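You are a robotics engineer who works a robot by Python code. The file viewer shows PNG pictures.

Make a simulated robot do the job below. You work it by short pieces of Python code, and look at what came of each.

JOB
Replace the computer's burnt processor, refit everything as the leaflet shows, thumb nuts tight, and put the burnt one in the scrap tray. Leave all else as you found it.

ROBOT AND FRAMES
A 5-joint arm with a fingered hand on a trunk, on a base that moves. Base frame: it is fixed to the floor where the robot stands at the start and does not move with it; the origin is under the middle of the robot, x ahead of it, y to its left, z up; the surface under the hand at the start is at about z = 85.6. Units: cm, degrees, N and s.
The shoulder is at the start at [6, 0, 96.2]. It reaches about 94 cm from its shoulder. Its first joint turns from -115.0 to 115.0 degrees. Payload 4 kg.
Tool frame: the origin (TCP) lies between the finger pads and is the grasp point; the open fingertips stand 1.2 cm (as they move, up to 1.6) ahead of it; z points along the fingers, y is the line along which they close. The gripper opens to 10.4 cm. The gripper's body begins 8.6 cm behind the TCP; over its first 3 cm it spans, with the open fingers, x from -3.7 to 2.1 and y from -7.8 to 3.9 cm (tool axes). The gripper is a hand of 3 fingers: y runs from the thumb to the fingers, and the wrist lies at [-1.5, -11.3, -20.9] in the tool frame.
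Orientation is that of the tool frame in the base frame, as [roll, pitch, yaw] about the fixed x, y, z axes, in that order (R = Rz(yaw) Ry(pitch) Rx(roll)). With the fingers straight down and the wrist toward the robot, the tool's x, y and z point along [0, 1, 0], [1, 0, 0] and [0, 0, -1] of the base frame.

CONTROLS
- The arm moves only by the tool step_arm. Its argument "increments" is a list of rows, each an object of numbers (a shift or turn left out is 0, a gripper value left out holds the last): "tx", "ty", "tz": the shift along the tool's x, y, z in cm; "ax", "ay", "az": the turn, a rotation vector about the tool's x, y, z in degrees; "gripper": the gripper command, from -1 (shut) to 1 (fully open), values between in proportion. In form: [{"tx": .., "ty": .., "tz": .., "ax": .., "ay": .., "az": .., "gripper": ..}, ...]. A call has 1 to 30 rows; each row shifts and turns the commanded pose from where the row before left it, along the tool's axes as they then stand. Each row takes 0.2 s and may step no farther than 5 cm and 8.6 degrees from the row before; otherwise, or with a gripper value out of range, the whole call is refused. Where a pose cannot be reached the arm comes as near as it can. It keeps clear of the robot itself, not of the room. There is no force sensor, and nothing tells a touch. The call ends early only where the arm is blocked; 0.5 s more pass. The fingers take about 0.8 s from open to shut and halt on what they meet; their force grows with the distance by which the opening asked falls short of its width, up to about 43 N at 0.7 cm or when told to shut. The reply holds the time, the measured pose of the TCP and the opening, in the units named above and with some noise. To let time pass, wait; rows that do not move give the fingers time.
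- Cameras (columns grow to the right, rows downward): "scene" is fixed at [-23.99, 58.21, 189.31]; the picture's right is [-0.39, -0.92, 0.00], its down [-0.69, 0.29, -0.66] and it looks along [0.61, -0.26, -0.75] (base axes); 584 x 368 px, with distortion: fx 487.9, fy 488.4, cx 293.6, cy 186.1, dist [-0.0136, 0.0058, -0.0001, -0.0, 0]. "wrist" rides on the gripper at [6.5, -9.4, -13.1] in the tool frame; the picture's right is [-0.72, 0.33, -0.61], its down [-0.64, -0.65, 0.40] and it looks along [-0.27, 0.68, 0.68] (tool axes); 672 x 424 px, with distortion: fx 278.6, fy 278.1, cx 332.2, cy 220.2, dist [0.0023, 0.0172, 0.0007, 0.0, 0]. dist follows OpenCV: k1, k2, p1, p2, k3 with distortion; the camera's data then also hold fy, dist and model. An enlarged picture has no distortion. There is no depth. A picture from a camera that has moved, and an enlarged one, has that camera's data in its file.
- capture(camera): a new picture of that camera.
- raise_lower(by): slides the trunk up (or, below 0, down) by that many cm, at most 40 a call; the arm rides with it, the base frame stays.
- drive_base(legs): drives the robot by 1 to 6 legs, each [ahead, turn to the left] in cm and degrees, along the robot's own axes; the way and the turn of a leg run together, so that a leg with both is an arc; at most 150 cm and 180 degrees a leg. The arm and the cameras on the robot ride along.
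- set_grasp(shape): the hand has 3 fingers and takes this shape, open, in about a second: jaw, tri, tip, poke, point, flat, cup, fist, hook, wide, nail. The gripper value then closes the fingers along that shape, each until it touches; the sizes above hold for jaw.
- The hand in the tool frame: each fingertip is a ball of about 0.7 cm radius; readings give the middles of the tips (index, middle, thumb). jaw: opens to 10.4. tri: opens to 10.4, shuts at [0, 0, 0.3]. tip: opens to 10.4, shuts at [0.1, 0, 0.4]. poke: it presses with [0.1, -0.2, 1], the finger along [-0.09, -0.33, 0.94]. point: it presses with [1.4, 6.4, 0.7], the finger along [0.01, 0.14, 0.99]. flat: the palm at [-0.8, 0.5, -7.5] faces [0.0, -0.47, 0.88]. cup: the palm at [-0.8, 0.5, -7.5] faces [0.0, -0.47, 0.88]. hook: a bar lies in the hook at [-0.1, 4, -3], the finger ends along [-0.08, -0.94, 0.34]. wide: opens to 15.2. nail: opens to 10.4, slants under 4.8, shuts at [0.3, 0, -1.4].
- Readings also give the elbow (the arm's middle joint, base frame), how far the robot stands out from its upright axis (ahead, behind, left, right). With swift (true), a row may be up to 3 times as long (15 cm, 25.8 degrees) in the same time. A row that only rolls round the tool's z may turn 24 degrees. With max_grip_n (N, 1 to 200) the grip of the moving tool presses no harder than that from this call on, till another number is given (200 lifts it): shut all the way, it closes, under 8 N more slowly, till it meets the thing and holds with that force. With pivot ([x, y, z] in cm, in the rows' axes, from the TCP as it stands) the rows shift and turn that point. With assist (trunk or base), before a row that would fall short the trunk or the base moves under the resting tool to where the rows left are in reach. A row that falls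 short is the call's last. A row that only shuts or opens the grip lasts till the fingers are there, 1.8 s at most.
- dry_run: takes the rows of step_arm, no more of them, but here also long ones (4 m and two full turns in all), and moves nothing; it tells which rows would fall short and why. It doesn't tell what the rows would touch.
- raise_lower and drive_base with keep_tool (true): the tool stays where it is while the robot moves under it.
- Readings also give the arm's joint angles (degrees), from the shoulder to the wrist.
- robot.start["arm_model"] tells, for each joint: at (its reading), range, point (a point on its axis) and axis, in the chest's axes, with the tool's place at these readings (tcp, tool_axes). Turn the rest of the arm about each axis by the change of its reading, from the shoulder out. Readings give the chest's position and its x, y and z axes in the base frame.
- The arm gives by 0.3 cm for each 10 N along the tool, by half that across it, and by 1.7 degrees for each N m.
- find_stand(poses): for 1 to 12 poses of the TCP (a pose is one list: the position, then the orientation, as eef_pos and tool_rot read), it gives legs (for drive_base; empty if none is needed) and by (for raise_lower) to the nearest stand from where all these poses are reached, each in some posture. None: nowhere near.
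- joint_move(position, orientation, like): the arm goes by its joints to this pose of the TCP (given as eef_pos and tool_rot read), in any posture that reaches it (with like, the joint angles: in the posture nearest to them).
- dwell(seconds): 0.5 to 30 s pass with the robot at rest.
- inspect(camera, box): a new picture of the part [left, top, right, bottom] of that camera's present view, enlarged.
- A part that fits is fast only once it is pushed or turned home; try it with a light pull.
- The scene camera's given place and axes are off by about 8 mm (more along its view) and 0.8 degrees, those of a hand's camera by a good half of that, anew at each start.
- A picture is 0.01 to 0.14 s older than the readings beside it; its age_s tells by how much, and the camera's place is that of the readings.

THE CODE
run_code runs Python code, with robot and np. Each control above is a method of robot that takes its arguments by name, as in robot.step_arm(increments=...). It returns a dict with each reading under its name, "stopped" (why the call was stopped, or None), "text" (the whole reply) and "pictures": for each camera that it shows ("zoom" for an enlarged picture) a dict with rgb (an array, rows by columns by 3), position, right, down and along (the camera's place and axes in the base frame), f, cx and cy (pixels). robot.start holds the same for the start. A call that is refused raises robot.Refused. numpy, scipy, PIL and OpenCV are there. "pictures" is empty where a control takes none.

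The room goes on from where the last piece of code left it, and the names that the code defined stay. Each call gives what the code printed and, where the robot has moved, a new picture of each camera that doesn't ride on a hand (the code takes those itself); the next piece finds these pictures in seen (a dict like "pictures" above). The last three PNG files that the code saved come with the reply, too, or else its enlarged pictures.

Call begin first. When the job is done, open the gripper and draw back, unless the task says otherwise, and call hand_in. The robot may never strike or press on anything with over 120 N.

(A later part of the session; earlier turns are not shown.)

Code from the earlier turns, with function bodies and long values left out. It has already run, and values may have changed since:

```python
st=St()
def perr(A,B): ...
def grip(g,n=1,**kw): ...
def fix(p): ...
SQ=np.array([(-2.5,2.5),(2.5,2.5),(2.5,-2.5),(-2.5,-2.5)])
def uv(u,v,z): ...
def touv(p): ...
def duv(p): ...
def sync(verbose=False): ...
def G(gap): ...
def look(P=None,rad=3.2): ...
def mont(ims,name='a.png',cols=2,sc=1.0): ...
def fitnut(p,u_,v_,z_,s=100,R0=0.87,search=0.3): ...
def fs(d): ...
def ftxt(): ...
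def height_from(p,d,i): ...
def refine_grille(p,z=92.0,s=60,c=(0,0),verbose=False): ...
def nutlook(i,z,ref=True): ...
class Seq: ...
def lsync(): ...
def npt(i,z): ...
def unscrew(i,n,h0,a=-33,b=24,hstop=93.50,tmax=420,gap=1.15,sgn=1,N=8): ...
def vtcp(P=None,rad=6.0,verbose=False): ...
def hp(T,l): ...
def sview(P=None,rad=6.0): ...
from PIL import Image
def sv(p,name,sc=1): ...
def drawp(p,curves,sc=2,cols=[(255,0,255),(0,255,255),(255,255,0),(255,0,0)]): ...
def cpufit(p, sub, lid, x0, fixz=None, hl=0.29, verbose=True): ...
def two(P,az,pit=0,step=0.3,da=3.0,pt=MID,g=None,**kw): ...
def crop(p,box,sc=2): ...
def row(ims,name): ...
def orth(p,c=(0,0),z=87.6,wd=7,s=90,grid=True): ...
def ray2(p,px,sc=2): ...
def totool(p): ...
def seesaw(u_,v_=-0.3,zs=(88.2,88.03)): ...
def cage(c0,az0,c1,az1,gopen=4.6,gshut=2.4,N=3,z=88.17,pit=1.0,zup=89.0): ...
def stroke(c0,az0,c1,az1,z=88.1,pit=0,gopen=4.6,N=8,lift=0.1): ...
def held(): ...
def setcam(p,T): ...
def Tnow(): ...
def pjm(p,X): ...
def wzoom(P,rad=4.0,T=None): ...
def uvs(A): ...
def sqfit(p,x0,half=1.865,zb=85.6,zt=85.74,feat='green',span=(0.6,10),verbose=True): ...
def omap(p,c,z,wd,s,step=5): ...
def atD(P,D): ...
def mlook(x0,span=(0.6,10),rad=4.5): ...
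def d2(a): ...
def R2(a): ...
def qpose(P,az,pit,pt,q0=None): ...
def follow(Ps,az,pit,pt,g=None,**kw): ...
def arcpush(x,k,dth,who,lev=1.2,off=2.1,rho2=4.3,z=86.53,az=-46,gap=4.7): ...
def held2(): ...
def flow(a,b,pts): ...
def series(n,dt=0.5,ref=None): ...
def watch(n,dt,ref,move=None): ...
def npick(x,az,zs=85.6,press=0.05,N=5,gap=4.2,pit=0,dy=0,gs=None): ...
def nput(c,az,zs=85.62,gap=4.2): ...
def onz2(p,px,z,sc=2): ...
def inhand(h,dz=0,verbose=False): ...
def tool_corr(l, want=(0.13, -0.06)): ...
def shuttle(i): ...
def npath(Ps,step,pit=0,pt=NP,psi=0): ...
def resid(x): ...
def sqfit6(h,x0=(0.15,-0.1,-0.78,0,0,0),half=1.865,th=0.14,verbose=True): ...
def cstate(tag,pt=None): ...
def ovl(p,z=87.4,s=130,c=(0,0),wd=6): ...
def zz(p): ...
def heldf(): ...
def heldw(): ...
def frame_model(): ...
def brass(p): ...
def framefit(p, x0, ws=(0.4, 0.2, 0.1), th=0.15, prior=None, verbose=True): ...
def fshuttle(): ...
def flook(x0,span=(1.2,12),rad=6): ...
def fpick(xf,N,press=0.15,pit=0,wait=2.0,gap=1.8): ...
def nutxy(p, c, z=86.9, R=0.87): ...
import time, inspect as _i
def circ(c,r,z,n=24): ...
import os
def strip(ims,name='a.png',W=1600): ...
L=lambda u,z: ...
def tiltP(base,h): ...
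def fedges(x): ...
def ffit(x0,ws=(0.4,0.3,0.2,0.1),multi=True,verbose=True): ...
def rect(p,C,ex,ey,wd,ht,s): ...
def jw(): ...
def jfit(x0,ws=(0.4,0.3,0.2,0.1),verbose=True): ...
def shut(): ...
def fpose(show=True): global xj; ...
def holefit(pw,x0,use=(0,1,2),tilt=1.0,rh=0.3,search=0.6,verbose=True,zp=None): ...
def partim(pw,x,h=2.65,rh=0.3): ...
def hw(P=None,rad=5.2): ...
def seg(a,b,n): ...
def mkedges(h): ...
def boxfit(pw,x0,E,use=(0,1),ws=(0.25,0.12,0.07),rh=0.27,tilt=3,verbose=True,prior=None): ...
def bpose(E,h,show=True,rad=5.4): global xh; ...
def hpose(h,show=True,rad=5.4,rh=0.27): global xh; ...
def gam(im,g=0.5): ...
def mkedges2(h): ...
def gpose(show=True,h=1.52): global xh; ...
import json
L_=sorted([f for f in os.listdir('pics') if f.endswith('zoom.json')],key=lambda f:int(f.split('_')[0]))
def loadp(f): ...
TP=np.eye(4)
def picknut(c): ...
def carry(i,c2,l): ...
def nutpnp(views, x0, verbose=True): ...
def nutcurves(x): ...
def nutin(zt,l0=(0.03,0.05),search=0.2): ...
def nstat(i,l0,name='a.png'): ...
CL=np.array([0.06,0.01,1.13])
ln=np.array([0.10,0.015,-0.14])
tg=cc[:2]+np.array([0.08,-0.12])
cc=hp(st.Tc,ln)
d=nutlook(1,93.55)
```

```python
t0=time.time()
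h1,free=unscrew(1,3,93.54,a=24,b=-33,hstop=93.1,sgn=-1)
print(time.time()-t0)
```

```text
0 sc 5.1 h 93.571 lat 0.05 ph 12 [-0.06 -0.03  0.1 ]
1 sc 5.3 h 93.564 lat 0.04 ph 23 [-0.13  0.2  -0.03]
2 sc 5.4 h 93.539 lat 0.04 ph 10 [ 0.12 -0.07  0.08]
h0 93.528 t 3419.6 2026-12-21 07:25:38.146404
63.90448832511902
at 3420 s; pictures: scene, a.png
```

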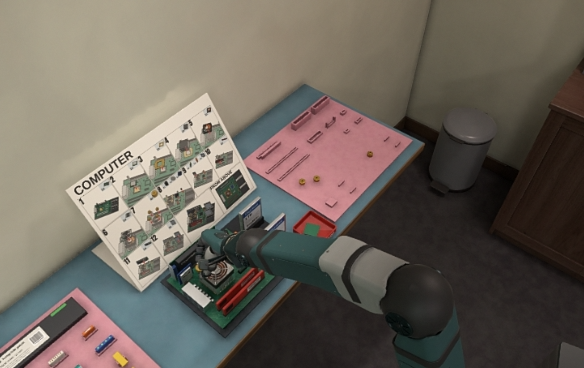

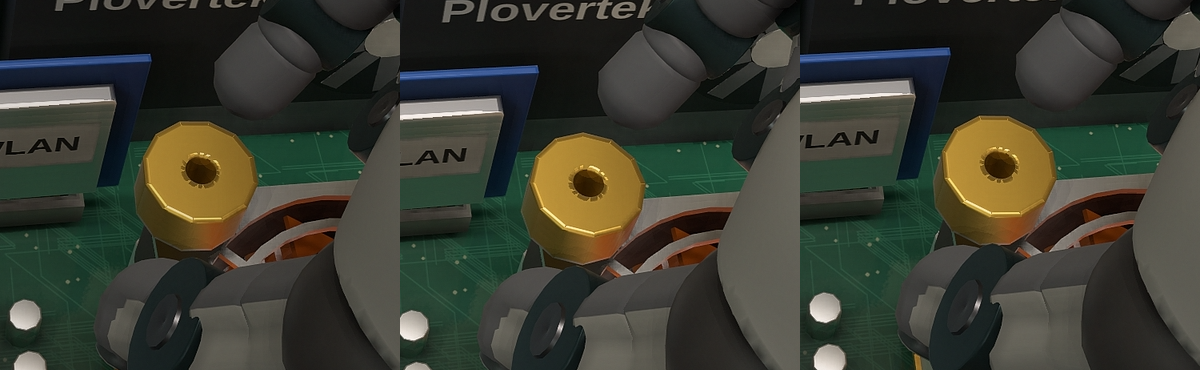

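```python
h1,free=unscrew(1,19,h1,a=24,b=-33,hstop=93.1,sgn=-1,tmax=400)
```

```text
0 sc 5.4 h 93.538 lat 0.04 ph 24 [-0.04  0.03  0.09]
1 sc 5.5 h 93.528 lat 0.04 ph 12 [-0.03 -0.06  0.06]
2 sc 5.6 h 93.526 lat 0.04 ph 22 [ 0.07 -0.02  0.03]
3 sc 5.4 h 93.508 lat 0.06 ph 7 [-0.07  0.01 -0.04]
4 sc 5.6 h 93.510 lat 0.04 ph 24 [-0.08 -0.03 -0.02]
5 sc 5.3 h 93.475 lat 0.06 ph 9 [0.06 0.1  0.09]
6 sc 5.3 h 93.509 lat 0.04 ph 21 [-0.06 -0.04  0.02]
7 sc 5.4 h 93.486 lat 0.05 ph 11 [ 0.06 -0.04  0.1 ]
8 sc 5.5 h 93.502 lat 0.04 ph 23 [-0.03  0.03 -0.05]
9 sc 5.5 h 93.461 lat 0.04 ph 7 [-0.05 -0.16  0.03]
10 sc 5.6 h 93.479 lat 0.04 ph 25 [-0.14 -0.01 -0.06]
11 sc 5.3 h 93.488 lat 0.04 ph 10 [-0.03 -0.02  0.04]
12 sc 5.2 h 93.456 lat 0.04 ph 22 [-0.02  0.22  0.13]
13 sc 5.4 h 93.448 lat 0.02 ph 15 [ 0.02 -0.13 -0.07]
14 sc 5.4 h 93.449 lat 0.02 ph 26 [ 0.09  0.14 -0.11]
15 sc 5.5 h 93.433 lat 0.03 ph 9 [0.1  0.   0.13]
16 sc 5.5 h 93.415 lat 0.03 ph 23 [0.07 0.02 0.17]
17 sc 5.4 h 93.440 lat 0.02 ph 13 [ 0.01 -0.01 -0.03]
18 sc 5.5 h 93.343 lat 0.14 ph 23 [-0.02  0.03 -0.04]
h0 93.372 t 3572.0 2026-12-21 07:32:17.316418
at 3572 s; pictures: scene, a.png
```

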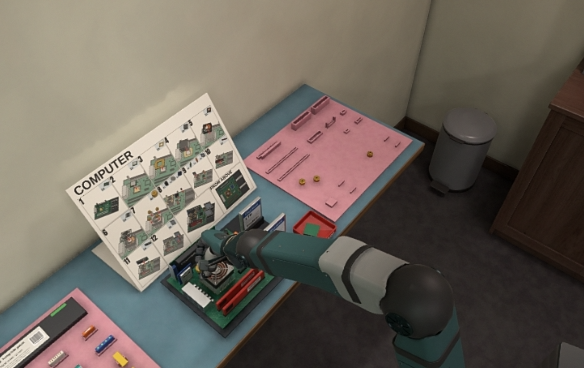

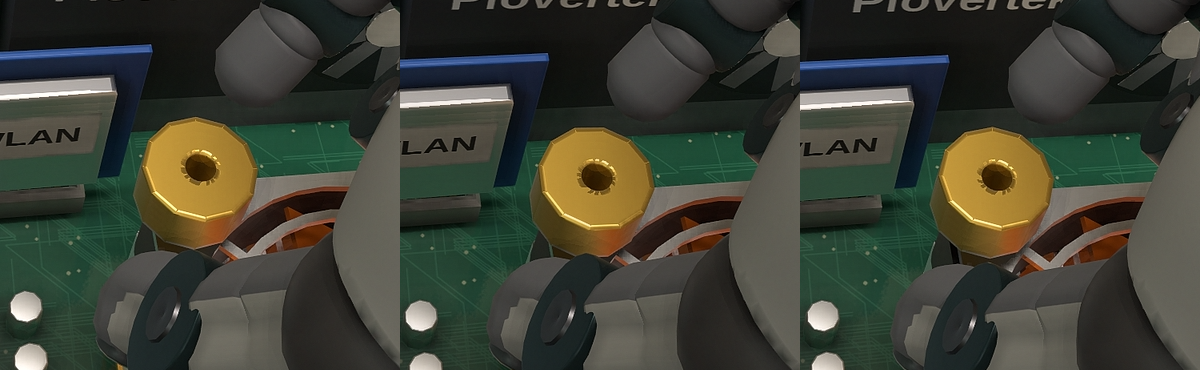

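```python
def tighten(i,n,h0,a=24,b=-33,tmax=400,gap=1.15,N=8,dz=0.42,ph0=None,nstop=2,hmin=93.3):
    ims=[];t0=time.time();still=0
    for k in range(n):
        lsync(); z=max(h0,hmin)-dz
        s=Seq().pinch(npt(i,z),a,da=5.5).hold(G(gap),4).pinch(npt(i,z),b,da=5.5).hold(None,1).hold(G(3.1),3)
        s.run(verbose=False,max_grip_n=N);d=nutlook(i,h0);ims.append(d['p'])
        dp=np.nan if ph0 is None else (d['ph']-ph0+15)%30-15; ph0=d['ph']
        print(k,'sc %.1f h %.3f lat %.2f ph %.1f dph %.1f'%(d['score'],d['h'],d['lat'],d['ph'],dp),duv(perr(st.Tc,st.T)[0]))
        if abs(d['h']-h0)>0.15 or d['lat']>0.2: print('CHANGE',fs(d));break
        h0=0.7*h0+0.3*d['h']-0.006
        still=still+1 if abs(dp)<3.5 else 0
        if still>=nstop or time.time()-t0>tmax:break
    mont([np.asarray(x['rgb'])[30:400,140:540] for x in ims[-3:]],cols=3)
    print('h0',round(h0,3),'t',st.r['time'],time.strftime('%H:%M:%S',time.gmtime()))
    return h0,ph0,still
h1,ph1,still=tighten(1,19,93.42,ph0=23)
```

```text
0 sc 5.5 h 93.324 lat 0.12 ph 8.2 dph -14.8 [ 0.08 -0.03  0.01]
1 sc 5.3 h 93.305 lat 0.14 ph 28.3 dph -9.8 [ 0.1  -0.05  0.04]
2 sc 5.6 h 93.378 lat 0.12 ph 12.7 dph 14.3 [ 0.01  0.07 -0.03]
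3 sc 5.5 h 93.401 lat 0.10 ph 27.9 dph -14.8 [-0.09 -0.05  0.  ]
4 sc 5.4 h 93.387 lat 0.12 ph 9.6 dph 11.7 [ 0.08 -0.04 -0.04]
5 sc 5.4 h 93.397 lat 0.10 ph 23.5 dph 13.9 [ 0.02 -0.07  0.05]
6 sc 5.4 h 93.363 lat 0.10 ph 10.6 dph -12.8 [0.14 0.01 0.06]
7 sc 5.5 h 93.352 lat 0.11 ph 26.5 dph -14.1 [0.12 0.05 0.11]
8 sc 5.4 h 93.444 lat 0.04 ph 12.8 dph -13.7 [0.04 0.01 0.08]
9 sc 5.3 h 93.427 lat 0.02 ph 29.7 dph -13.1 [ 0.02 -0.   -0.02]
10 sc 5.5 h 93.394 lat 0.01 ph 28.9 dph -0.8 [-0.01  0.05 -0.11]
11 sc 5.6 h 93.288 lat 0.06 ph 28.8 dph -0.1 [-0.06  0.06  0.01]
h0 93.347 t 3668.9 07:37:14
at 3669 s; pictures: scene, a.png
```

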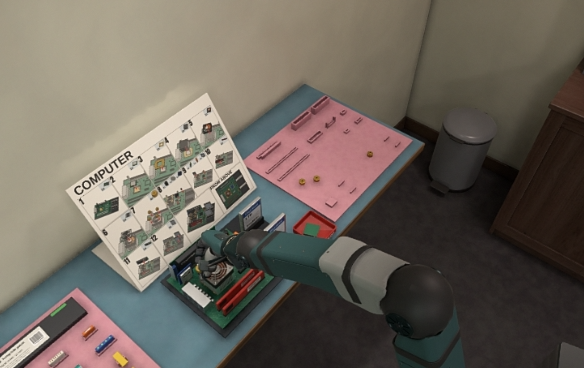

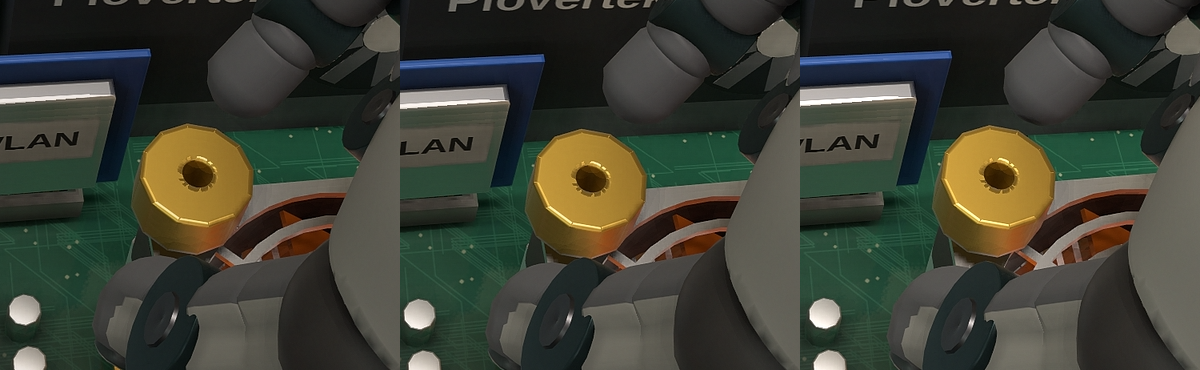

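```python
h1,ph1,still=tighten(1,2,93.32,ph0=ph1,a=15,b=-28,gap=0.9,N=14,dz=0.42,nstop=3)
```

```text
0 sc 5.0 h 93.270 lat 0.01 ph 0.3 dph 1.4 [-0.01 -0.    0.04]
1 sc 4.8 h 93.299 lat 0.06 ph 16.2 dph -14.1 [0.14 0.07 0.13]
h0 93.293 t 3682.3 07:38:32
at 3682 s; pictures: scene, a.png
```

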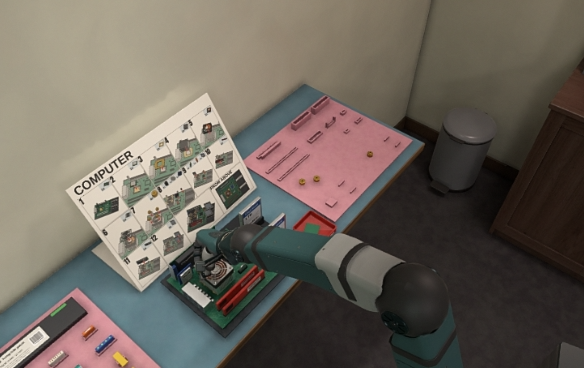

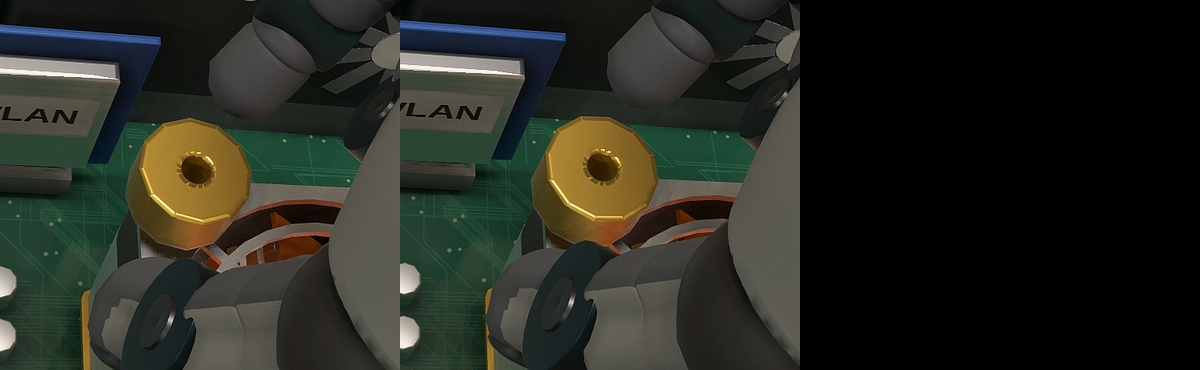

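```python
def probe(i,h0,a=20,b=-30,n=5,gap=1.15,N=8,dz=0.42,show=True):
    lsync(); z=h0-dz; out=[]; ims=[]
    def lk(tag):
        d=nutlook(i,h0); out.append(d['ph']); ims.append(d['im']); print('%s ph %.1f sc %.1f h %.2f lat %.2f'%(tag,d['ph'],d['score'],d['h'],d['lat']),ftxt())
    Seq().pinch(npt(i,z),a,da=5.5).run(verbose=False); lk('open')
    Seq().hold(G(gap),5).run(verbose=False,max_grip_n=N); lk('shut')
    for psi in np.linspace(a,b,n+1)[1:]:
        Seq().pinch(npt(i,z),psi,da=5.5).run(verbose=False); lk('psi %.0f'%psi)
    Seq().hold(G(3.1),3).run(verbose=False); lk('open')
    dd=(np.diff(out)+15)%30-15; print('steps',dd.round(1),'total %.1f'%dd.sum())
    if show: strip(ims)
    return dd.sum(),out[-1]
tot,ph1=probe(1,93.3)
```

```text
open ph 16.7 sc 5.9 h 93.27 lat 0.08 gap 2.88 sp 3.32 [-0.01  2.27  0.43][ 0.02 -2.45  0.24]
shut ph 17.6 sc 2.9 h 93.23 lat 0.08 gap 1.15 sp 1.11 [-0.02  1.25  0.38][-0.02 -1.26  0.31]
psi 10 ph 14.8 sc 2.7 h 93.22 lat 0.10 gap 1.21 sp 1.27 [0.15 1.25 0.34][ 0.03 -1.42  0.26]
psi 0 ph 16.2 sc 3.0 h 93.25 lat 0.08 gap 1.27 sp 1.30 [0.15 1.25 0.34][-0.15 -1.43  0.29]
psi -10 ph 16.3 sc 2.6 h 93.25 lat 0.09 gap 1.23 sp 1.24 [0.15 1.25 0.34][-0.05 -1.38  0.29]
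psi -20 ph 24.0 sc 1.4 h 93.12 lat 0.40 gap 0.99 sp 1.09 [0.11 1.18 0.42][ 0.03 -1.31  0.29]
psi -30 ph 11.6 sc 3.4 h 93.21 lat 0.10 gap 0.81 sp 1.03 [0.11 1.18 0.42][ 0.08 -1.25  0.38]
open ph 4.8 sc 5.2 h 93.36 lat 0.12 gap 3.17 sp 3.16 [0.06 2.21 0.37][-0.05 -2.35  0.27]
steps [  0.9  -2.9   1.4   0.1   7.7 -12.3  -6.8] total -11.9
at 3693 s; pictures: scene, a.png
```

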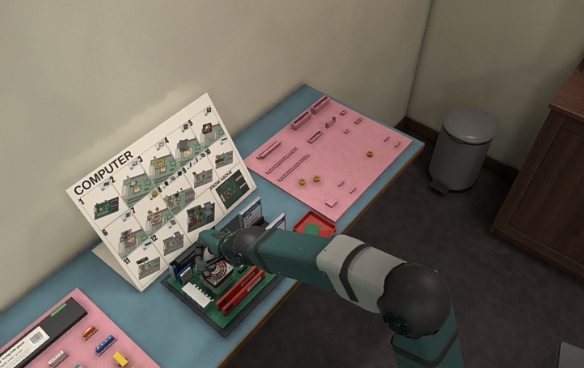

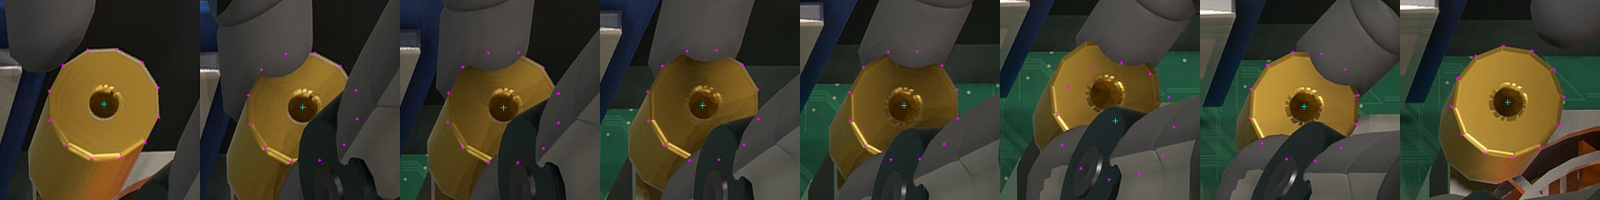

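```python
def firm(i,n,h0,ph0,a=15,b=-30,gap=1.0,N=14,dz=0.40,da=8.0,nstop=3,tmax=380):
    ims=[];t0=time.time();still=0
    for k in range(n):
        lsync(); z=h0-dz
        Seq().pinch(npt(i,z),a,da=7).hold(G(gap),4).pinch(npt(i,z),b,da=da).hold(None,2).run(verbose=False,max_grip_n=N)
        f=ftxt(); e=duv(perr(st.Tc,st.T)[0])
        Seq().hold(G(3.1),3).run(verbose=False); d=nutlook(i,h0); ims.append(d['p'])
        dp=(d['ph']-ph0+24)%30-24; ph0=d['ph']
        print(k,'sc %.1f h %.3f lat %.2f ph %.1f dph %.1f'%(d['score'],d['h'],d['lat'],d['ph'],dp),e,f)
        if abs(d['h']-h0)>0.17 or d['lat']>0.22: print('CHANGE',fs(d));break
        still=still+1 if abs(dp)<2.0 else 0
        if still>=nstop or time.time()-t0>tmax:break
    mont([np.asarray(x['rgb'])[30:400,140:540] for x in ims[-3:]],cols=3)
    return ph0,still
ph1,still=firm(1,8,93.3,ph1)
```

```text
Traceback (most recent call last):
  File "code439", line 15, in <module>
    ph1,still=firm(1,8,93.3,ph1)
              ~~~~^^^^^^^^^^^^^^
  File "code439", line 5, in firm
    Seq().pinch(npt(i,z),a,da=7).hold(G(gap),4).pinch(npt(i,z),b,da=da).hold(None,2).run(verbose=False,max_grip_n=N)
    ~~~~~~~~~~~~~~~~~~~~~~~~~~~~~~~~~~~~~~~~~~~~~~~~~~~~~~~~~~~~~~~~~~~~~~~~~~~~~~~~~~~~^^^^^^^^^^^^^^^^^^^^^^^^^^^^
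  File "code35", line 13, in run
    def run(s,**kw): return run_poses(s.T,s.g,**kw)
                            ~~~~~~~~~^^^^^^^^^^^^^^
Refused: row 1 steps farther than a row can; nothing moved
at 3693 s; pictures: scene
```

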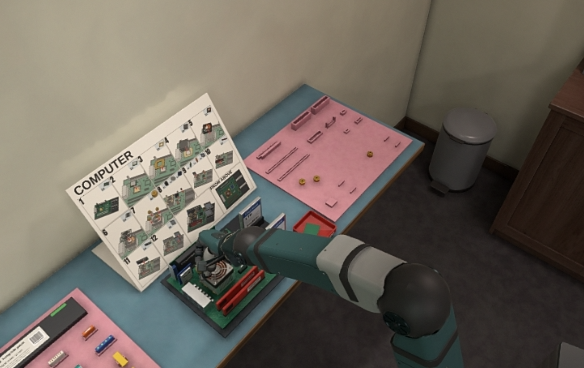

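```python
exec(_i.getsource(firm).replace('da=7)','da=5.5)').replace('da=8.0','da=5.5'))
ph1,still=firm(1,8,93.3,ph1)
```

```text
0 sc 5.0 h 93.503 lat 0.17 ph 29.0 dph -5.8 [0.03 0.01 0.07] gap 0.71 sp 0.88 [0.06 0.97 0.37][ 0.   -1.31  0.25]
CHANGE u 2.52 v 2.29 R 0.902 ph 29.0 sc 5.00
at 3701 s; pictures: scene, a.png
```

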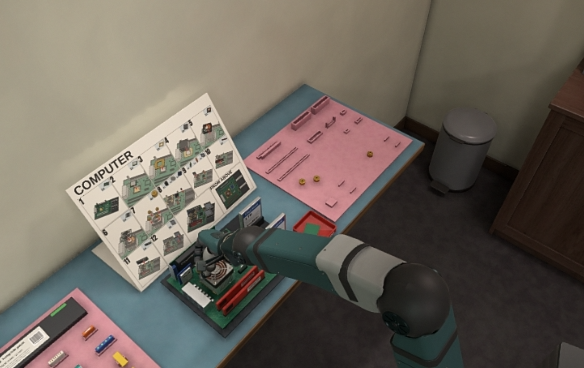

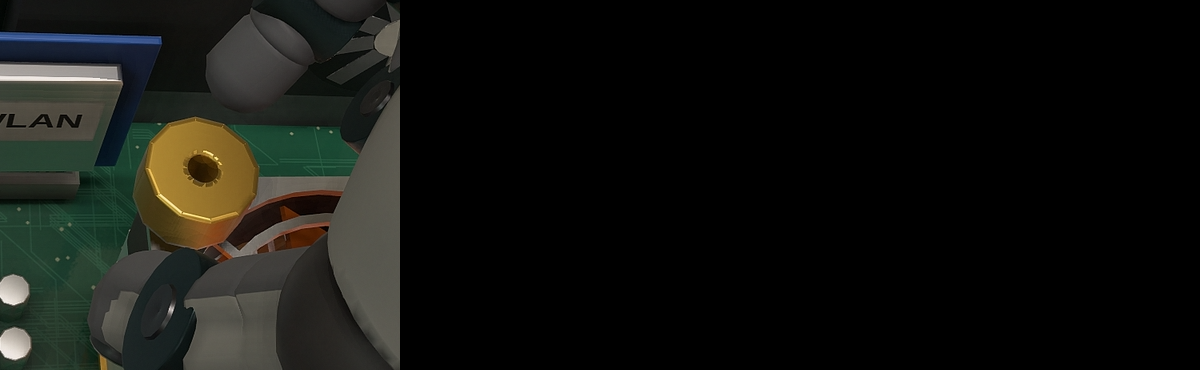

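```python
sync(); Seq().pinch(npt(1,93.0),0,da=5.5).pinch(npt(1,96.0),0,dp=0.8).run(verbose=False); sync()
def nutabs(i,h0=93.3,verbose=True):
    p=vtcp(); pv=setcam(wzoom(uv(*SQ[i],h0),2.4),p['Tv'])
    d=fitnut(pv,*SQ[i],h0,R0=0.9,search=0.25); d['z']=h0; d['h'],d['lat']=height_from(pv,d,i); d['p']=pv
    if verbose: print(i,fs(d),'h %.3f lat %.2f nlm %d'%(d['h'],d['lat'],p['nlm']))
    return d,p
d,p=nutabs(1); refine_grille(p,verbose=True)
pv=setcam(wzoom(uv(0.5,0.5,92),4.5),p['Tv']); sv(pv,'a.png',2)
```

```text
1 u 2.52 v 2.48 R 0.904 ph 30.0 sc 5.07 h 93.341 lat 0.00 nlm 7
grille shift 0.14 0.004 3351
at 3703 s; pictures: scene, a.png
```

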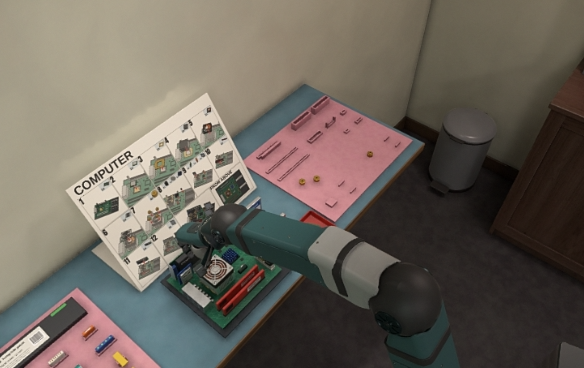

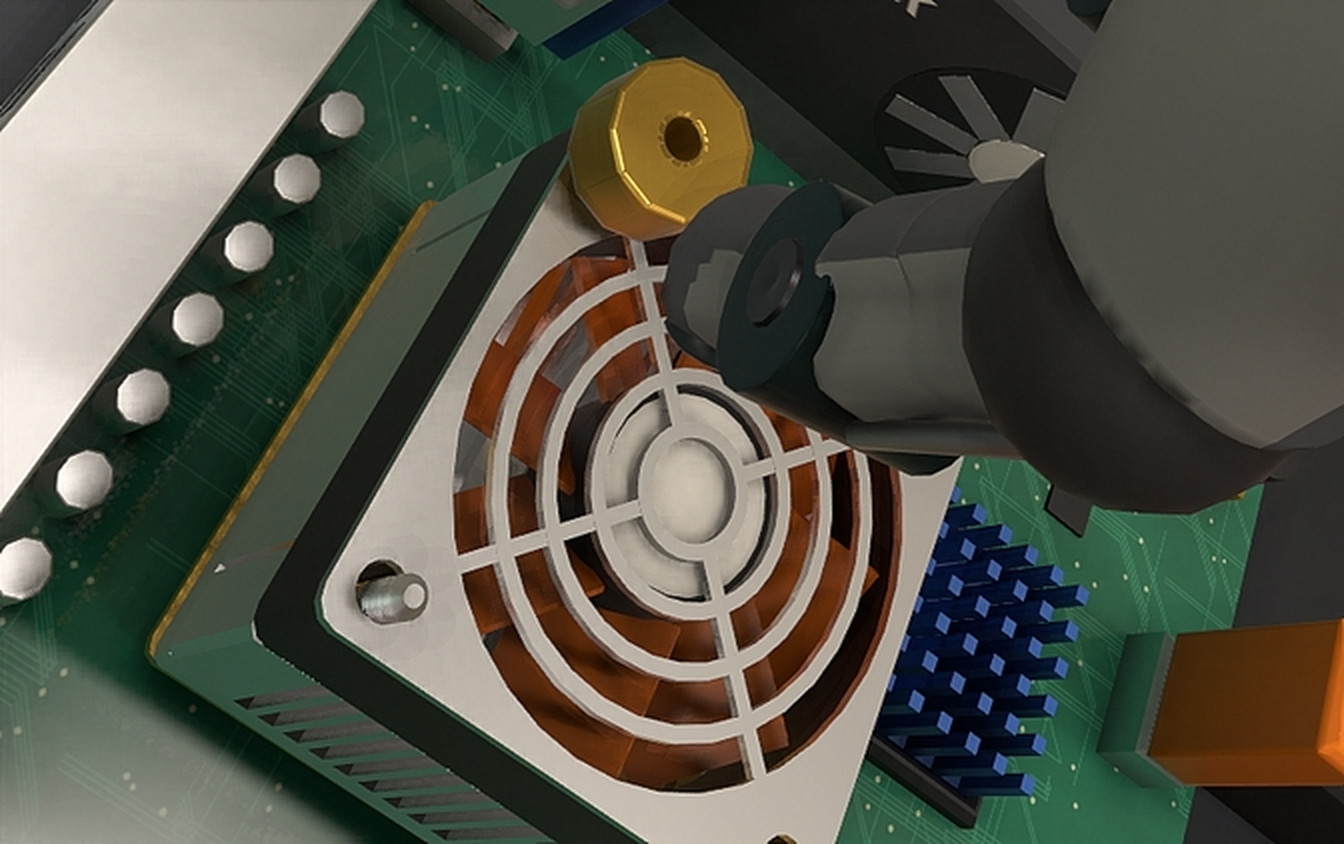

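```python
def firm(i,n,h0,ph0,a=15,b=-30,gap=1.1,N=11,dz=0.38,da=5.5,nstop=3,tmax=380):
    ims=[];t0=time.time();still=0
    for k in range(n):
        lsync(); z=h0-dz
        Seq().pinch(npt(i,z),a,da=5.5).hold(G(gap),4).pinch(npt(i,z),b,da=da).hold(None,2).run(verbose=False,max_grip_n=N)
        f=ftxt(); e=duv(perr(st.Tc,st.T)[0])
        Seq().hold(G(3.1),3).run(verbose=False); d=nutlook(i,h0); ims.append(d['p'])
        dp=(d['ph']-ph0+24)%30-24; ph0=d['ph']
        print(k,'sc %.1f h %.3f lat %.2f ph %.1f dph %.1f'%(d['score'],d['h'],d['lat'],d['ph'],dp),e,f)
        if abs(d['h']-h0)>0.35 or d['lat']>0.35: print('CHANGE',fs(d));break
        still=still+1 if abs(dp)<2.0 else 0
        if still>=nstop or time.time()-t0>tmax:break
    mont([np.asarray(x['rgb'])[30:400,140:540] for x in ims[-3:]],cols=3)
    return ph0,still
Seq().pinch(npt(1,93.0),0,dp=0.6).run(verbose=False); sync()
ph1,still=firm(1,8,93.33,29.0)
```

```text
0 sc 5.2 h 93.279 lat 0.09 ph 18.3 dph -10.7 [-0.04 -0.1   0.09] gap 1.00 sp 1.07 [0.1  1.13 0.4 ][ 0.11 -1.34  0.32]
1 sc 5.1 h 93.288 lat 0.10 ph 13.5 dph -4.8 [-0.07 -0.11  0.12] gap 1.21 sp 0.67 [0.12 1.04 0.31][-0.07 -1.02  0.22]
2 sc 5.0 h 93.272 lat 0.09 ph 12.7 dph -0.7 [ 0.03 -0.01  0.01] gap 0.87 sp 1.52 [0.01 1.31 0.51][ 0.02 -1.61  0.39]
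3 sc 5.0 h 93.281 lat 0.11 ph 27.9 dph -14.9 [ 0.03 -0.03 -0.03] gap 0.76 sp 1.02 [0.13 1.18 0.41][ 0.02 -1.24  0.33]
4 sc 5.1 h 93.253 lat 0.09 ph 25.7 dph -2.2 [0.04 0.06 0.04] gap 1.19 sp 0.94 [0.1  0.98 0.35][-0.02 -1.35  0.19]
5 sc 5.0 h 93.257 lat 0.09 ph 18.1 dph -7.6 [ 0.05 -0.12  0.08] gap 1.40 sp 0.68 [0.08 0.94 0.23][-0.2  -1.12  0.19]
6 sc 5.0 h 93.226 lat 0.06 ph 16.5 dph -1.6 [-0.02 -0.11  0.11] gap 1.05 sp 0.90 [0.06 1.26 0.33][-0.02 -1.03  0.2 ]
7 sc 5.2 h 93.250 lat 0.09 ph 17.5 dph 1.0 [-0.05 -0.23  0.06] gap 1.02 sp 0.55 [0.09 0.75 0.31][-0.03 -1.19  0.16]
at 3765 s; pictures: scene, a.png
```

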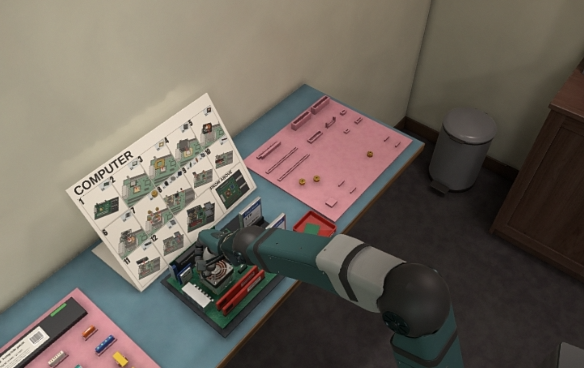

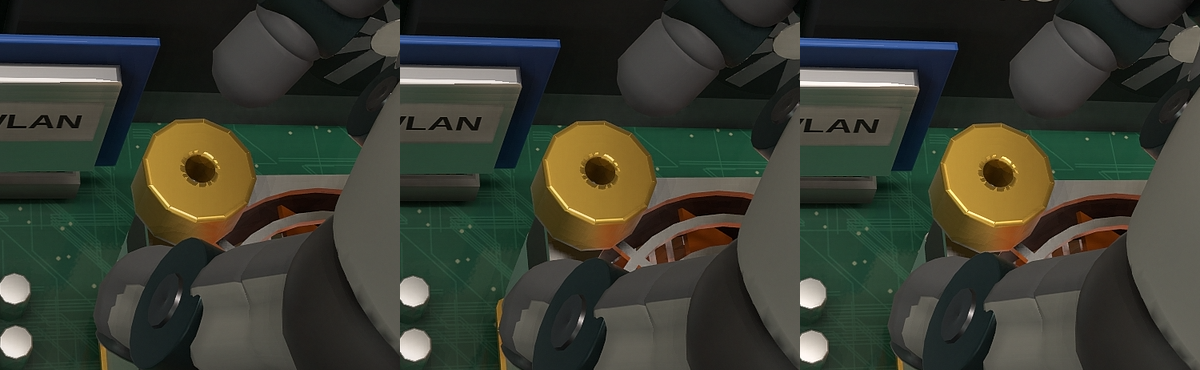

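```python
print(os.path.getsize('printed.txt')); t_=open('printed.txt').read(); print(t_[:300])
# replay the phases from archived close-ups taken while the nuts were being loosened
rows_=[]
for f in L_:
    k=int(f.split('_')[0])
    if not 272<=k<=1390: continue
    j=json.load(open('pics/'+f)); rows_.append((k,touv(np.array(j['position'])).round(1),round(j['f'])))
print(len(rows_)); 
for r_ in rows_[::6]: print(r_[0],r_[1],r_[2],end=' | ')
```

```text
0

269
272 [ -6.1   4.4 117.6] 558 | 288 [-16.2  13.9 117.1] 735 | 318 [-51.6  35.1 189.3] 2277 | 355 [-10.5   7.2 108. ] 1164 | 371 [-10.4   7.3 108. ] 1164 | 391 [-11.3   8.4 107.1] 1164 | 407 [-10.9   7.  108. ] 1164 | 419 [-16.5   6.9 102.8] 1164 | 442 [-12.3   8.5 106.5] 1164 | 456 [-15.1   7.7 104.2] 1176 | 469 [-15.2   7.6 104.1] 1164 | 481 [-15.1   7.8 104.1] 1176 | 495 [-15.7   7.7 103.7] 1176 | 520 [ -3.6   4.4 117.7] 1368 | 550 [-14.6   3.7 104.1] 1176 | 579 [-15.    3.7 103.7] 1164 | 602 [-14.9   3.5 103.8] 1176 | 641 [-14.9   3.7 103.9] 1164 | 664 [-14.8   3.5 104. ] 1171 | 696 [-14.9   3.6 103.9] 1163 | 722 [-14.9   3.7 104. ] 1176 | 747 [-11.6   4.3 106.5] 1164 | 767 [-11.4   4.3 106.6] 1164 | 786 [  0.6 -27.5 108.2] 1164 | 818 [ -9.9   3.7 103.8] 1153 | 842 [-10.1   3.6 103.8] 1176 | 870 [-10.    3.5 103.9] 1176 | 893 [ -9.9   3.6 103.9] 1164 | 916 [ -9.8   3.6 103.8] 1164 | 940 [ -9.9   3.6 103.9] 1164 | 967 [ -9.8   3.5 104. ] 1164 | 988 [ -9.9   3.6 103.9] 1176 | 1016 [ -1.4 -30.6  99.8] 1164 | 1052 [-10.4   7.6 103.8] 1153 | 1085 [-10.4   7.5 103.8] 1164 | 1118 [-10.4   7.5 104. ] 1164 | 1136 [-10.5   7.5 104. ] 1176 | 1164 [-10.4   7.5 104. ] 1171 | 1208 [ -6.9   8.5 106.6] 1163 | 1238 [ -6.8   8.6 106.7] 1164 | 1263 [ -7.    8.5 107.2] 1171 | 1290 [-10.3   7.4 104.2] 1163 | 1311 [-10.3   7.5 104.1]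 1163 | 1328 [ -7.    8.5 107.4] 1164 | 1359 [-14.5   3.5 110.8] 750 |
at 3765 s; pictures: none, as the robot has not moved
```

```python
def replay(i,k0,k1):
    out=[]
    for k,pos,f_ in rows_:
        if not k0<=k<=k1 or f_<1100: continue
        q_=loadp('%03d_zoom.json'%k); q_['T']=np.eye(4); q_=refine_grille(fix(q_))
        d=fitnut(q_,*SQ[i],93.4,R0=0.9); d['z']=93.4; h,lat=height_from(q_,d,i)
        out.append((k,d['ph'],d['score'],h,pos))
    prev=None; tot=0
    for k,ph,sc,h,pos in out:
        dd=np.nan if prev is None else (ph-prev)%30; prev=ph
        print('%d ph %.0f d %.0f sc %.1f h %.2f'%(k,ph,dd,sc,h),end=' | ')
    print()
replay(3,505,770); replay(2,800,1010); replay(1,1030,1335)
```

```text
505 ph 2 d nan sc 0.6 h 92.96 | 506 ph 13 d 11 sc 1.0 h 94.27 | 517 ph 25 d 12 sc 0.3 h 93.90 | 520 ph 3 d 8 sc 4.6 h 93.11 | 523 ph 29 d 26 sc 0.6 h 93.60 | 532 ph 3 d 4 sc 4.9 h 93.22 | 535 ph 1 d 27 sc 5.4 h 93.25 | 538 ph 3 d 2 sc 5.4 h 93.24 | 546 ph 16 d 13 sc 5.6 h 93.25 | 550 ph 19 d 3 sc 5.6 h 93.25 | 553 ph 23 d 5 sc 5.7 h 93.26 | 556 ph 5 d 11 sc 5.5 h 93.26 | 565 ph 12 d 8 sc 5.7 h 93.27 | 568 ph 15 d 3 sc 5.5 h 93.28 | 571 ph 0 d 15 sc 5.6 h 93.28 | 579 ph 10 d 10 sc 5.4 h 93.29 | 587 ph 26 d 16 sc 5.4 h 93.29 | 590 ph 14 d 18 sc 5.5 h 93.30 | 593 ph 2 d 19 sc 5.4 h 93.29 | 596 ph 12 d 10 sc 5.5 h 93.33 | 599 ph 1 d 18 sc 5.5 h 93.33 | 602 ph 14 d 14 sc 5.5 h 93.36 | 605 ph 30 d 15 sc 5.4 h 93.36 | 613 ph 19 d 19 sc 5.7 h 93.31 | 621 ph 4 d 15 sc 5.5 h 93.33 | 629 ph 16 d 12 sc 5.6 h 93.40 | 637 ph 29 d 13 sc 5.4 h 93.40 | 641 ph 11 d 12 sc 5.6 h 93.39 | 644 ph 21 d 9 sc 5.5 h 93.40 | 647 ph 16 d 26 sc 5.5 h 93.42 | 650 ph 29 d 13 sc 5.3 h 93.43 | 653 ph 12 d 13 sc 5.5 h 93.42 | 661 ph 26 d 14 sc 5.4 h 93.44 | 664 ph 9 d 13 sc 5.4 h 93.45 | 672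 ph 24 d 14 sc 5.5 h 93.45 | 675 ph 12 d 19 sc 5.3 h 93.45 | 682 ph 10 d 28 sc 4.7 h 93.42 | 684 ph 10 d 0 sc 3.8 h 93.44 | 686 ph 11 d 0 sc 3.4 h 93.42 | 696 ph 25 d 15 sc 5.4 h 93.47 | 699 ph 12 d 16 sc 5.3 h 93.48 | 706 ph 11 d 29 sc 4.8 h 93.46 | 708 ph 10 d 29 sc 3.5 h 93.45 | 710 ph 2 d 22 sc 3.0 h 93.42 | 719 ph 25 d 23 sc 5.3 h 93.49 | 722 ph 11 d 17 sc 5.4 h 93.49 | 729 ph 10 d 29 sc 4.9 h 93.46 | 731 ph 11 d 1 sc 3.4 h 93.44 | 733 ph 11 d 0 sc 3.2 h 93.44 | 737 ph 25 d 13 sc 5.2 h 93.50 | 740 ph 10 d 16 sc 5.4 h 93.51 | 747 ph 12 d 2 sc 4.9 h 93.48 | 749 ph 13 d 1 sc 3.7 h 93.46 | 751 ph 14 d 1 sc 3.3 h 93.47 | 755 ph 25 d 11 sc 5.4 h 93.51 | 758 ph 14 d 19 sc 5.7 h 93.51 | 765 ph 15 d 1 sc 4.9 h 93.47 | 767 ph 16 d 1 sc 3.8 h 93.49 | 769 ph 18 d 2 sc 3.7 h 93.90 | 
801 ph 25 d nan sc 0.3 h 93.40 | 812 ph 5 d 10 sc 4.2 h 93.23 | 815 ph 23 d 17 sc 5.8 h 93.27 | 818 ph 16 d 24 sc 5.8 h 93.29 | 821 ph 23 d 7 sc 5.8 h 93.28 | 824 ph 8 d 15 sc 5.8 h 93.31 | 833 ph 23 d 15 sc 5.8 h 93.31 | 836 ph 13 d 20 sc 5.8 h 93.28 | 839 ph 10 d 27 sc 6.0 h 93.29 | 842 ph 25 d 15 sc 5.7 h 93.32 | 845 ph 27 d 2 sc 5.8 h 93.33 | 853 ph 19 d 21 sc 5.7 h 93.34 | 856 ph 1 d 13 sc 5.7 h 93.34 | 859 ph 25 d 24 sc 5.8 h 93.34 | 862 ph 15 d 19 sc 5.7 h 93.35 | 870 ph 22 d 7 sc 5.7 h 93.39 | 873 ph 12 d 20 sc 5.7 h 93.38 | 876 ph 12 d 30 sc 5.9 h 93.38 | 879 ph 26 d 14 sc 5.6 h 93.36 | 882 ph 18 d 22 sc 5.9 h 93.39 | 890 ph 24 d 6 sc 5.8 h 93.40 | 893 ph 13 d 19 sc 5.7 h 93.40 | 896 ph 17 d 3 sc 5.8 h 93.43 | 899 ph 21 d 5 sc 5.4 h 93.41 | 902 ph 9 d 17 sc 5.4 h 93.43 | 905 ph 13 d 5 sc 5.8 h 93.40 | 908 ph 20 d 6 sc 5.8 h 93.40 | 916 ph 23 d 4 sc 5.7 h 93.43 | 919 ph 2 d 9 sc 5.8 h 93.43 | 922 ph 0 d 28 sc 5.8 h 93.44 | 926 ph 11 d 11 sc 5.7 h 93.41 | 929 ph 24 d 13 sc 5.6 h 93.46 | 932 ph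 10 d 16 sc 5.7 h 93.44 | 940 ph 21 d 11 sc 5.6 h 93.45 | 944 ph 21 d 1 sc 5.7 h 93.45 | 952 ph 28 d 7 sc 5.7 h 93.50 | 959 ph 28 d 30 sc 4.4 h 93.50 | 961 ph 27 d 29 sc 3.1 h 93.50 | 963 ph 27 d 30 sc 2.9 h 93.48 | 967 ph 20 d 23 sc 5.7 h 93.47 | 970 ph 10 d 20 sc 5.8 h 93.46 | 977 ph 12 d 2 sc 4.3 h 93.52 | 979 ph 11 d 29 sc 3.3 h 93.50 | 981 ph 9 d 28 sc 3.1 h 93.52 | 985 ph 23 d 14 sc 5.8 h 93.50 | 988 ph 15 d 22 sc 5.9 h 93.45 | 995 ph 16 d 1 sc 4.2 h 93.47 | 997 ph 18 d 1 sc 3.3 h 93.54 | 999 ph 21 d 4 sc 3.3 h 93.87 | 1002 ph 5 d 14 sc 1.1 h 93.13 | 
1032 ph 3 d nan sc 5.8 h 93.28 | 1035 ph 9 d 7 sc 5.9 h 93.30 | 1043 ph 20 d 11 sc 5.8 h 93.26 | 1052 ph 24 d 4 sc 6.0 h 93.29 | 1060 ph 24 d 30 sc 6.0 h 93.27 | 1068 ph 25 d 1 sc 6.0 h 93.29 | 1071 ph 21 d 26 sc 5.9 h 93.26 | 1079 ph 28 d 6 sc 6.1 h 93.24 | 1082 ph 14 d 16 sc 6.0 h 93.25 | 1085 ph 28 d 14 sc 5.9 h 93.23 | 1093 ph 10 d 12 sc 6.0 h 93.25 | 1101 ph 29 d 19 sc 6.0 h 93.26 | 1109 ph 2 d 3 sc 6.0 h 93.29 | 1112 ph 24 d 22 sc 5.9 h 93.30 | 1115 ph 18 d 24 sc 5.8 h 93.31 | 1118 ph 4 d 16 sc 5.8 h 93.37 | 1121 ph 14 d 11 sc 6.0 h 93.34 | 1124 ph 28 d 14 sc 6.0 h 93.38 | 1127 ph 16 d 18 sc 5.8 h 93.39 | 1130 ph 2 d 16 sc 5.9 h 93.37 | 1133 ph 18 d 16 sc 5.9 h 93.40 | 1136 ph 30 d 12 sc 5.9 h 93.41 | 1139 ph 17 d 18 sc 6.0 h 93.40 | 1147 ph 0 d 13 sc 6.0 h 93.41 | 1150 ph 14 d 14 sc 5.9 h 93.43 | 1158 ph 2 d 18 sc 5.8 h 93.43 | 1161 ph 18 d 16 sc 5.9 h 93.43 | 1164 ph 3 d 15 sc 6.1 h 93.44 | 1172 ph 16 d 13 sc 6.0 h 93.46 | 1181 ph 30 d 14 sc 6.0 h 93.46 | 1189 ph 18 d 18 sc 5.9 h 93.49 | 1193 ph 30 d 12 sc 5.7 h 93.48 | 1201 ph 14 d 14 sc 6.0 h 93.48 | 1208 ph 14 d 0 sc 4.7 h 93.45 | 1210 ph 14 d 30 sc 3.5 h 93.50 | 1212 ph 14 d 1 sc 3.4 h 93.46 | 1221 ph 30 d 16 sc 6.0 h 93.49 | 1229 ph 18 d 18 sc 6.1 h 93.51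 | 1236 ph 18 d 30 sc 4.6 h 93.48 | 1238 ph 19 d 1 sc 3.4 h 93.55 | 1240 ph 5 d 16 sc 1.4 h 93.27 | 1249 ph 2 d 27 sc 5.7 h 93.52 | 1252 ph 18 d 17 sc 6.0 h 93.48 | 1259 ph 19 d 0 sc 4.6 h 93.01 | 1261 ph 23 d 4 sc 3.7 h 93.62 | 1263 ph 22 d 29 sc 3.3 h 93.90 | 1272 ph 0 d 8 sc 6.0 h 93.51 | 1275 ph 30 d 30 sc 6.0 h 93.51 | 1282 ph 1 d 1 sc 4.5 h 93.48 | 1284 ph 3 d 1 sc 3.2 h 93.57 | 1286 ph 30 d 27 sc 3.1 h 93.47 | 1290 ph 0 d 0 sc 5.8 h 93.54 | 1293 ph 30 d 30 sc 5.9 h 93.53 | 1300 ph 0 d 0 sc 4.5 h 93.46 | 1302 ph 1 d 0 sc 3.3 h 93.51 | 1304 ph 19 d 18 sc 1.3 h 93.33 | 1308 ph 0 d 11 sc 5.9 h 93.52 | 1311 ph 1 d 1 sc 5.9 h 93.52 | 1318 ph 1 d 30 sc 4.6 h 93.47 | 1320 ph 2 d 1 sc 3.2 h 93.53 | 1322 ph 4 d 2 sc 3.0 h 93.67 | 1324 ph 5 d 1 sc 3.1 h 93.67 | 1326 ph 3 d 28 sc 2.8 h 93.72 | 1328 ph 0 d 27 sc 2.8 h 93.89 | 1331 ph 7 d 7 sc 1.0 h 92.95 | 1334 ph 25 d 18 sc 0.3 h 93.42 |
at 3765 s; pictures: none, as the robot has not moved
```

```python
ph1,still=firm(1,6,93.3,ph1,a=22,b=-30,gap=1.15,N=9,dz=0.42)
```

```text
0 sc 5.3 h 93.298 lat 0.12 ph 0.4 dph -17.1 [0.13 0.08 0.08] gap 0.70 sp 0.98 [0.03 1.09 0.43][ 0.03 -1.29  0.34]
1 sc 5.1 h 93.252 lat 0.06 ph 21.2 dph -9.2 [0.07 0.07 0.05] gap 1.47 sp 1.02 [0.16 1.09 0.39][ 0.12 -1.32  0.22]
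2 sc 5.1 h 93.304 lat 0.12 ph 14.0 dph -7.2 [ 0.01 -0.1  -0.  ] gap 0.74 sp 1.09 [0.06 1.05 0.36][ 0.03 -1.44  0.35]
3 sc 5.3 h 93.248 lat 0.06 ph 1.1 dph -12.9 [-0.04 -0.3   0.14] gap 1.15 sp 0.96 [0.09 0.97 0.27][-0.05 -1.39  0.31]
4 sc 5.1 h 93.210 lat 0.05 ph 16.3 dph -14.8 [-0.08 -0.16  0.07] gap 1.29 sp 0.64 [0.13 0.9  0.29][-0.04 -1.13  0.18]
5 sc 5.3 h 93.245 lat 0.09 ph 29.1 dph -17.2 [-0.04  0.05  0.13] gap 1.19 sp 1.08 [0.04 1.14 0.31][-0.04 -1.34  0.31]
at 3819 s; pictures: scene, a.png
```

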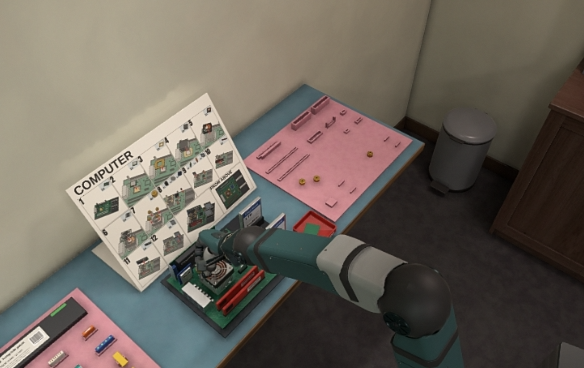

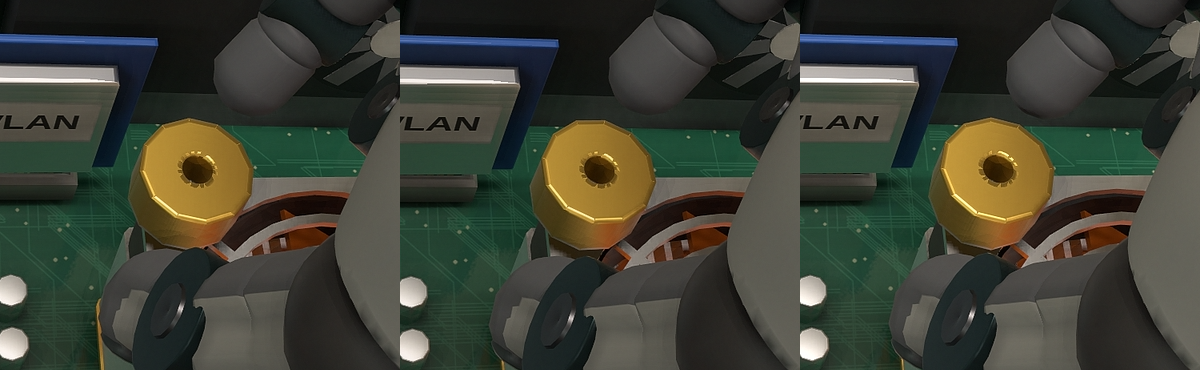

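```python
def probe2(i,h0,a=20,b=-30,n=8,gap=1.15,N=8,dz=0.42):
    lsync(); z=h0-dz; out=[]; ims=[]; raws=[]
    def lk(tag):
        p=refine_grille(look(uv(*SQ[i],h0-0.3))); d=fitnut(p,*SQ[i],h0,R0=0.9,search=0.15); out.append(d['ph']); ims.append(d['im']); raws.append(p)
        print('%s ph %.1f sc %.1f'%(tag,d['ph'],d['score']),ftxt(),duv(perr(st.Tc,st.T)[0]))
    Seq().pinch(npt(i,z),a,da=5.5).run(verbose=False); lk('open')
    Seq().hold(G(gap),5).run(verbose=False,max_grip_n=N); lk('shut')
    for psi in np.linspace(a,b,n+1)[1:]:
        Seq().pinch(npt(i,z),psi,da=5.5).run(verbose=False); lk('psi %.0f'%psi)
    Seq().hold(G(3.1),3).run(verbose=False); lk('open')
    dd=(np.diff(out)+15)%30-15; print('steps',dd.round(1),'total %.1f'%dd.sum())
    while len(ims)%4: ims.append(ims[0]*0)
    Image.fromarray(np.vstack([np.hstack(ims[k:k+4]) for k in range(0,len(ims),4)])).save('a.png')
    return dd.sum(),out[-1],raws
tot,ph1,raws=probe2(1,93.28,a=22,b=-30)
```

```text
open ph 28.4 sc 5.7 gap 3.21 sp 3.17 [0.05 2.16 0.41][ 0.02 -2.41  0.32] [0.06 0.01 0.13]
shut ph 29.7 sc 3.6 gap 1.70 sp 1.18 [0.14 1.28 0.28][-0.01 -1.29  0.17] [ 0.06 -0.02  0.12]
psi 16 ph 1.1 sc 3.7 gap 1.73 sp 1.16 [0.09 1.26 0.32][-0.01 -1.29  0.17] [ 0.06 -0.    0.08]
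psi 9 ph 28.2 sc 3.3 gap 1.48 sp 1.22 [0.03 1.34 0.41][-0.12 -1.27  0.21] [0.01 0.05 0.12]
psi 2 ph 27.3 sc 3.0 gap 1.44 sp 1.21 [0.03 1.34 0.41][ 0.02 -1.27  0.27] [-0.07 -0.2   0.13]
psi -4 ph 28.6 sc 3.0 gap 1.49 sp 1.38 [0.03 1.34 0.41][ 0.   -1.44  0.3 ] [-0.07 -0.18  0.15]
psi -10 ph 27.0 sc 3.1 gap 1.41 sp 1.23 [-0.05  1.25  0.42][-0.17 -1.36  0.15] [-0.08 -0.18  0.1 ]
psi -17 ph 24.1 sc 3.4 gap 1.39 sp 1.20 [0.06 1.35 0.42][-0.18 -1.23  0.18] [-0.01 -0.19  0.12]
psi -24 ph 18.1 sc 3.7 gap 1.38 sp 0.92 [0.06 1.09 0.29][-0.09 -1.22  0.2 ] [-0.06 -0.18  0.13]
psi -30 ph 14.6 sc 3.5 gap 1.38 sp 0.41 [0.1  0.87 0.15][-0.27 -0.9   0.2 ] [-0.06 -0.23  0.04]
open ph 17.1 sc 5.2 gap 3.18 sp 3.23 [0.03 2.2  0.38][ 0.03 -2.43  0.3 ] [-0.01  0.02 -0.01]
steps [ 1.2  1.5 -2.9 -0.9  1.3 -1.6 -2.8 -6.  -3.5  2.5] total -11.3
at 3833 s; pictures: scene, a.png
```

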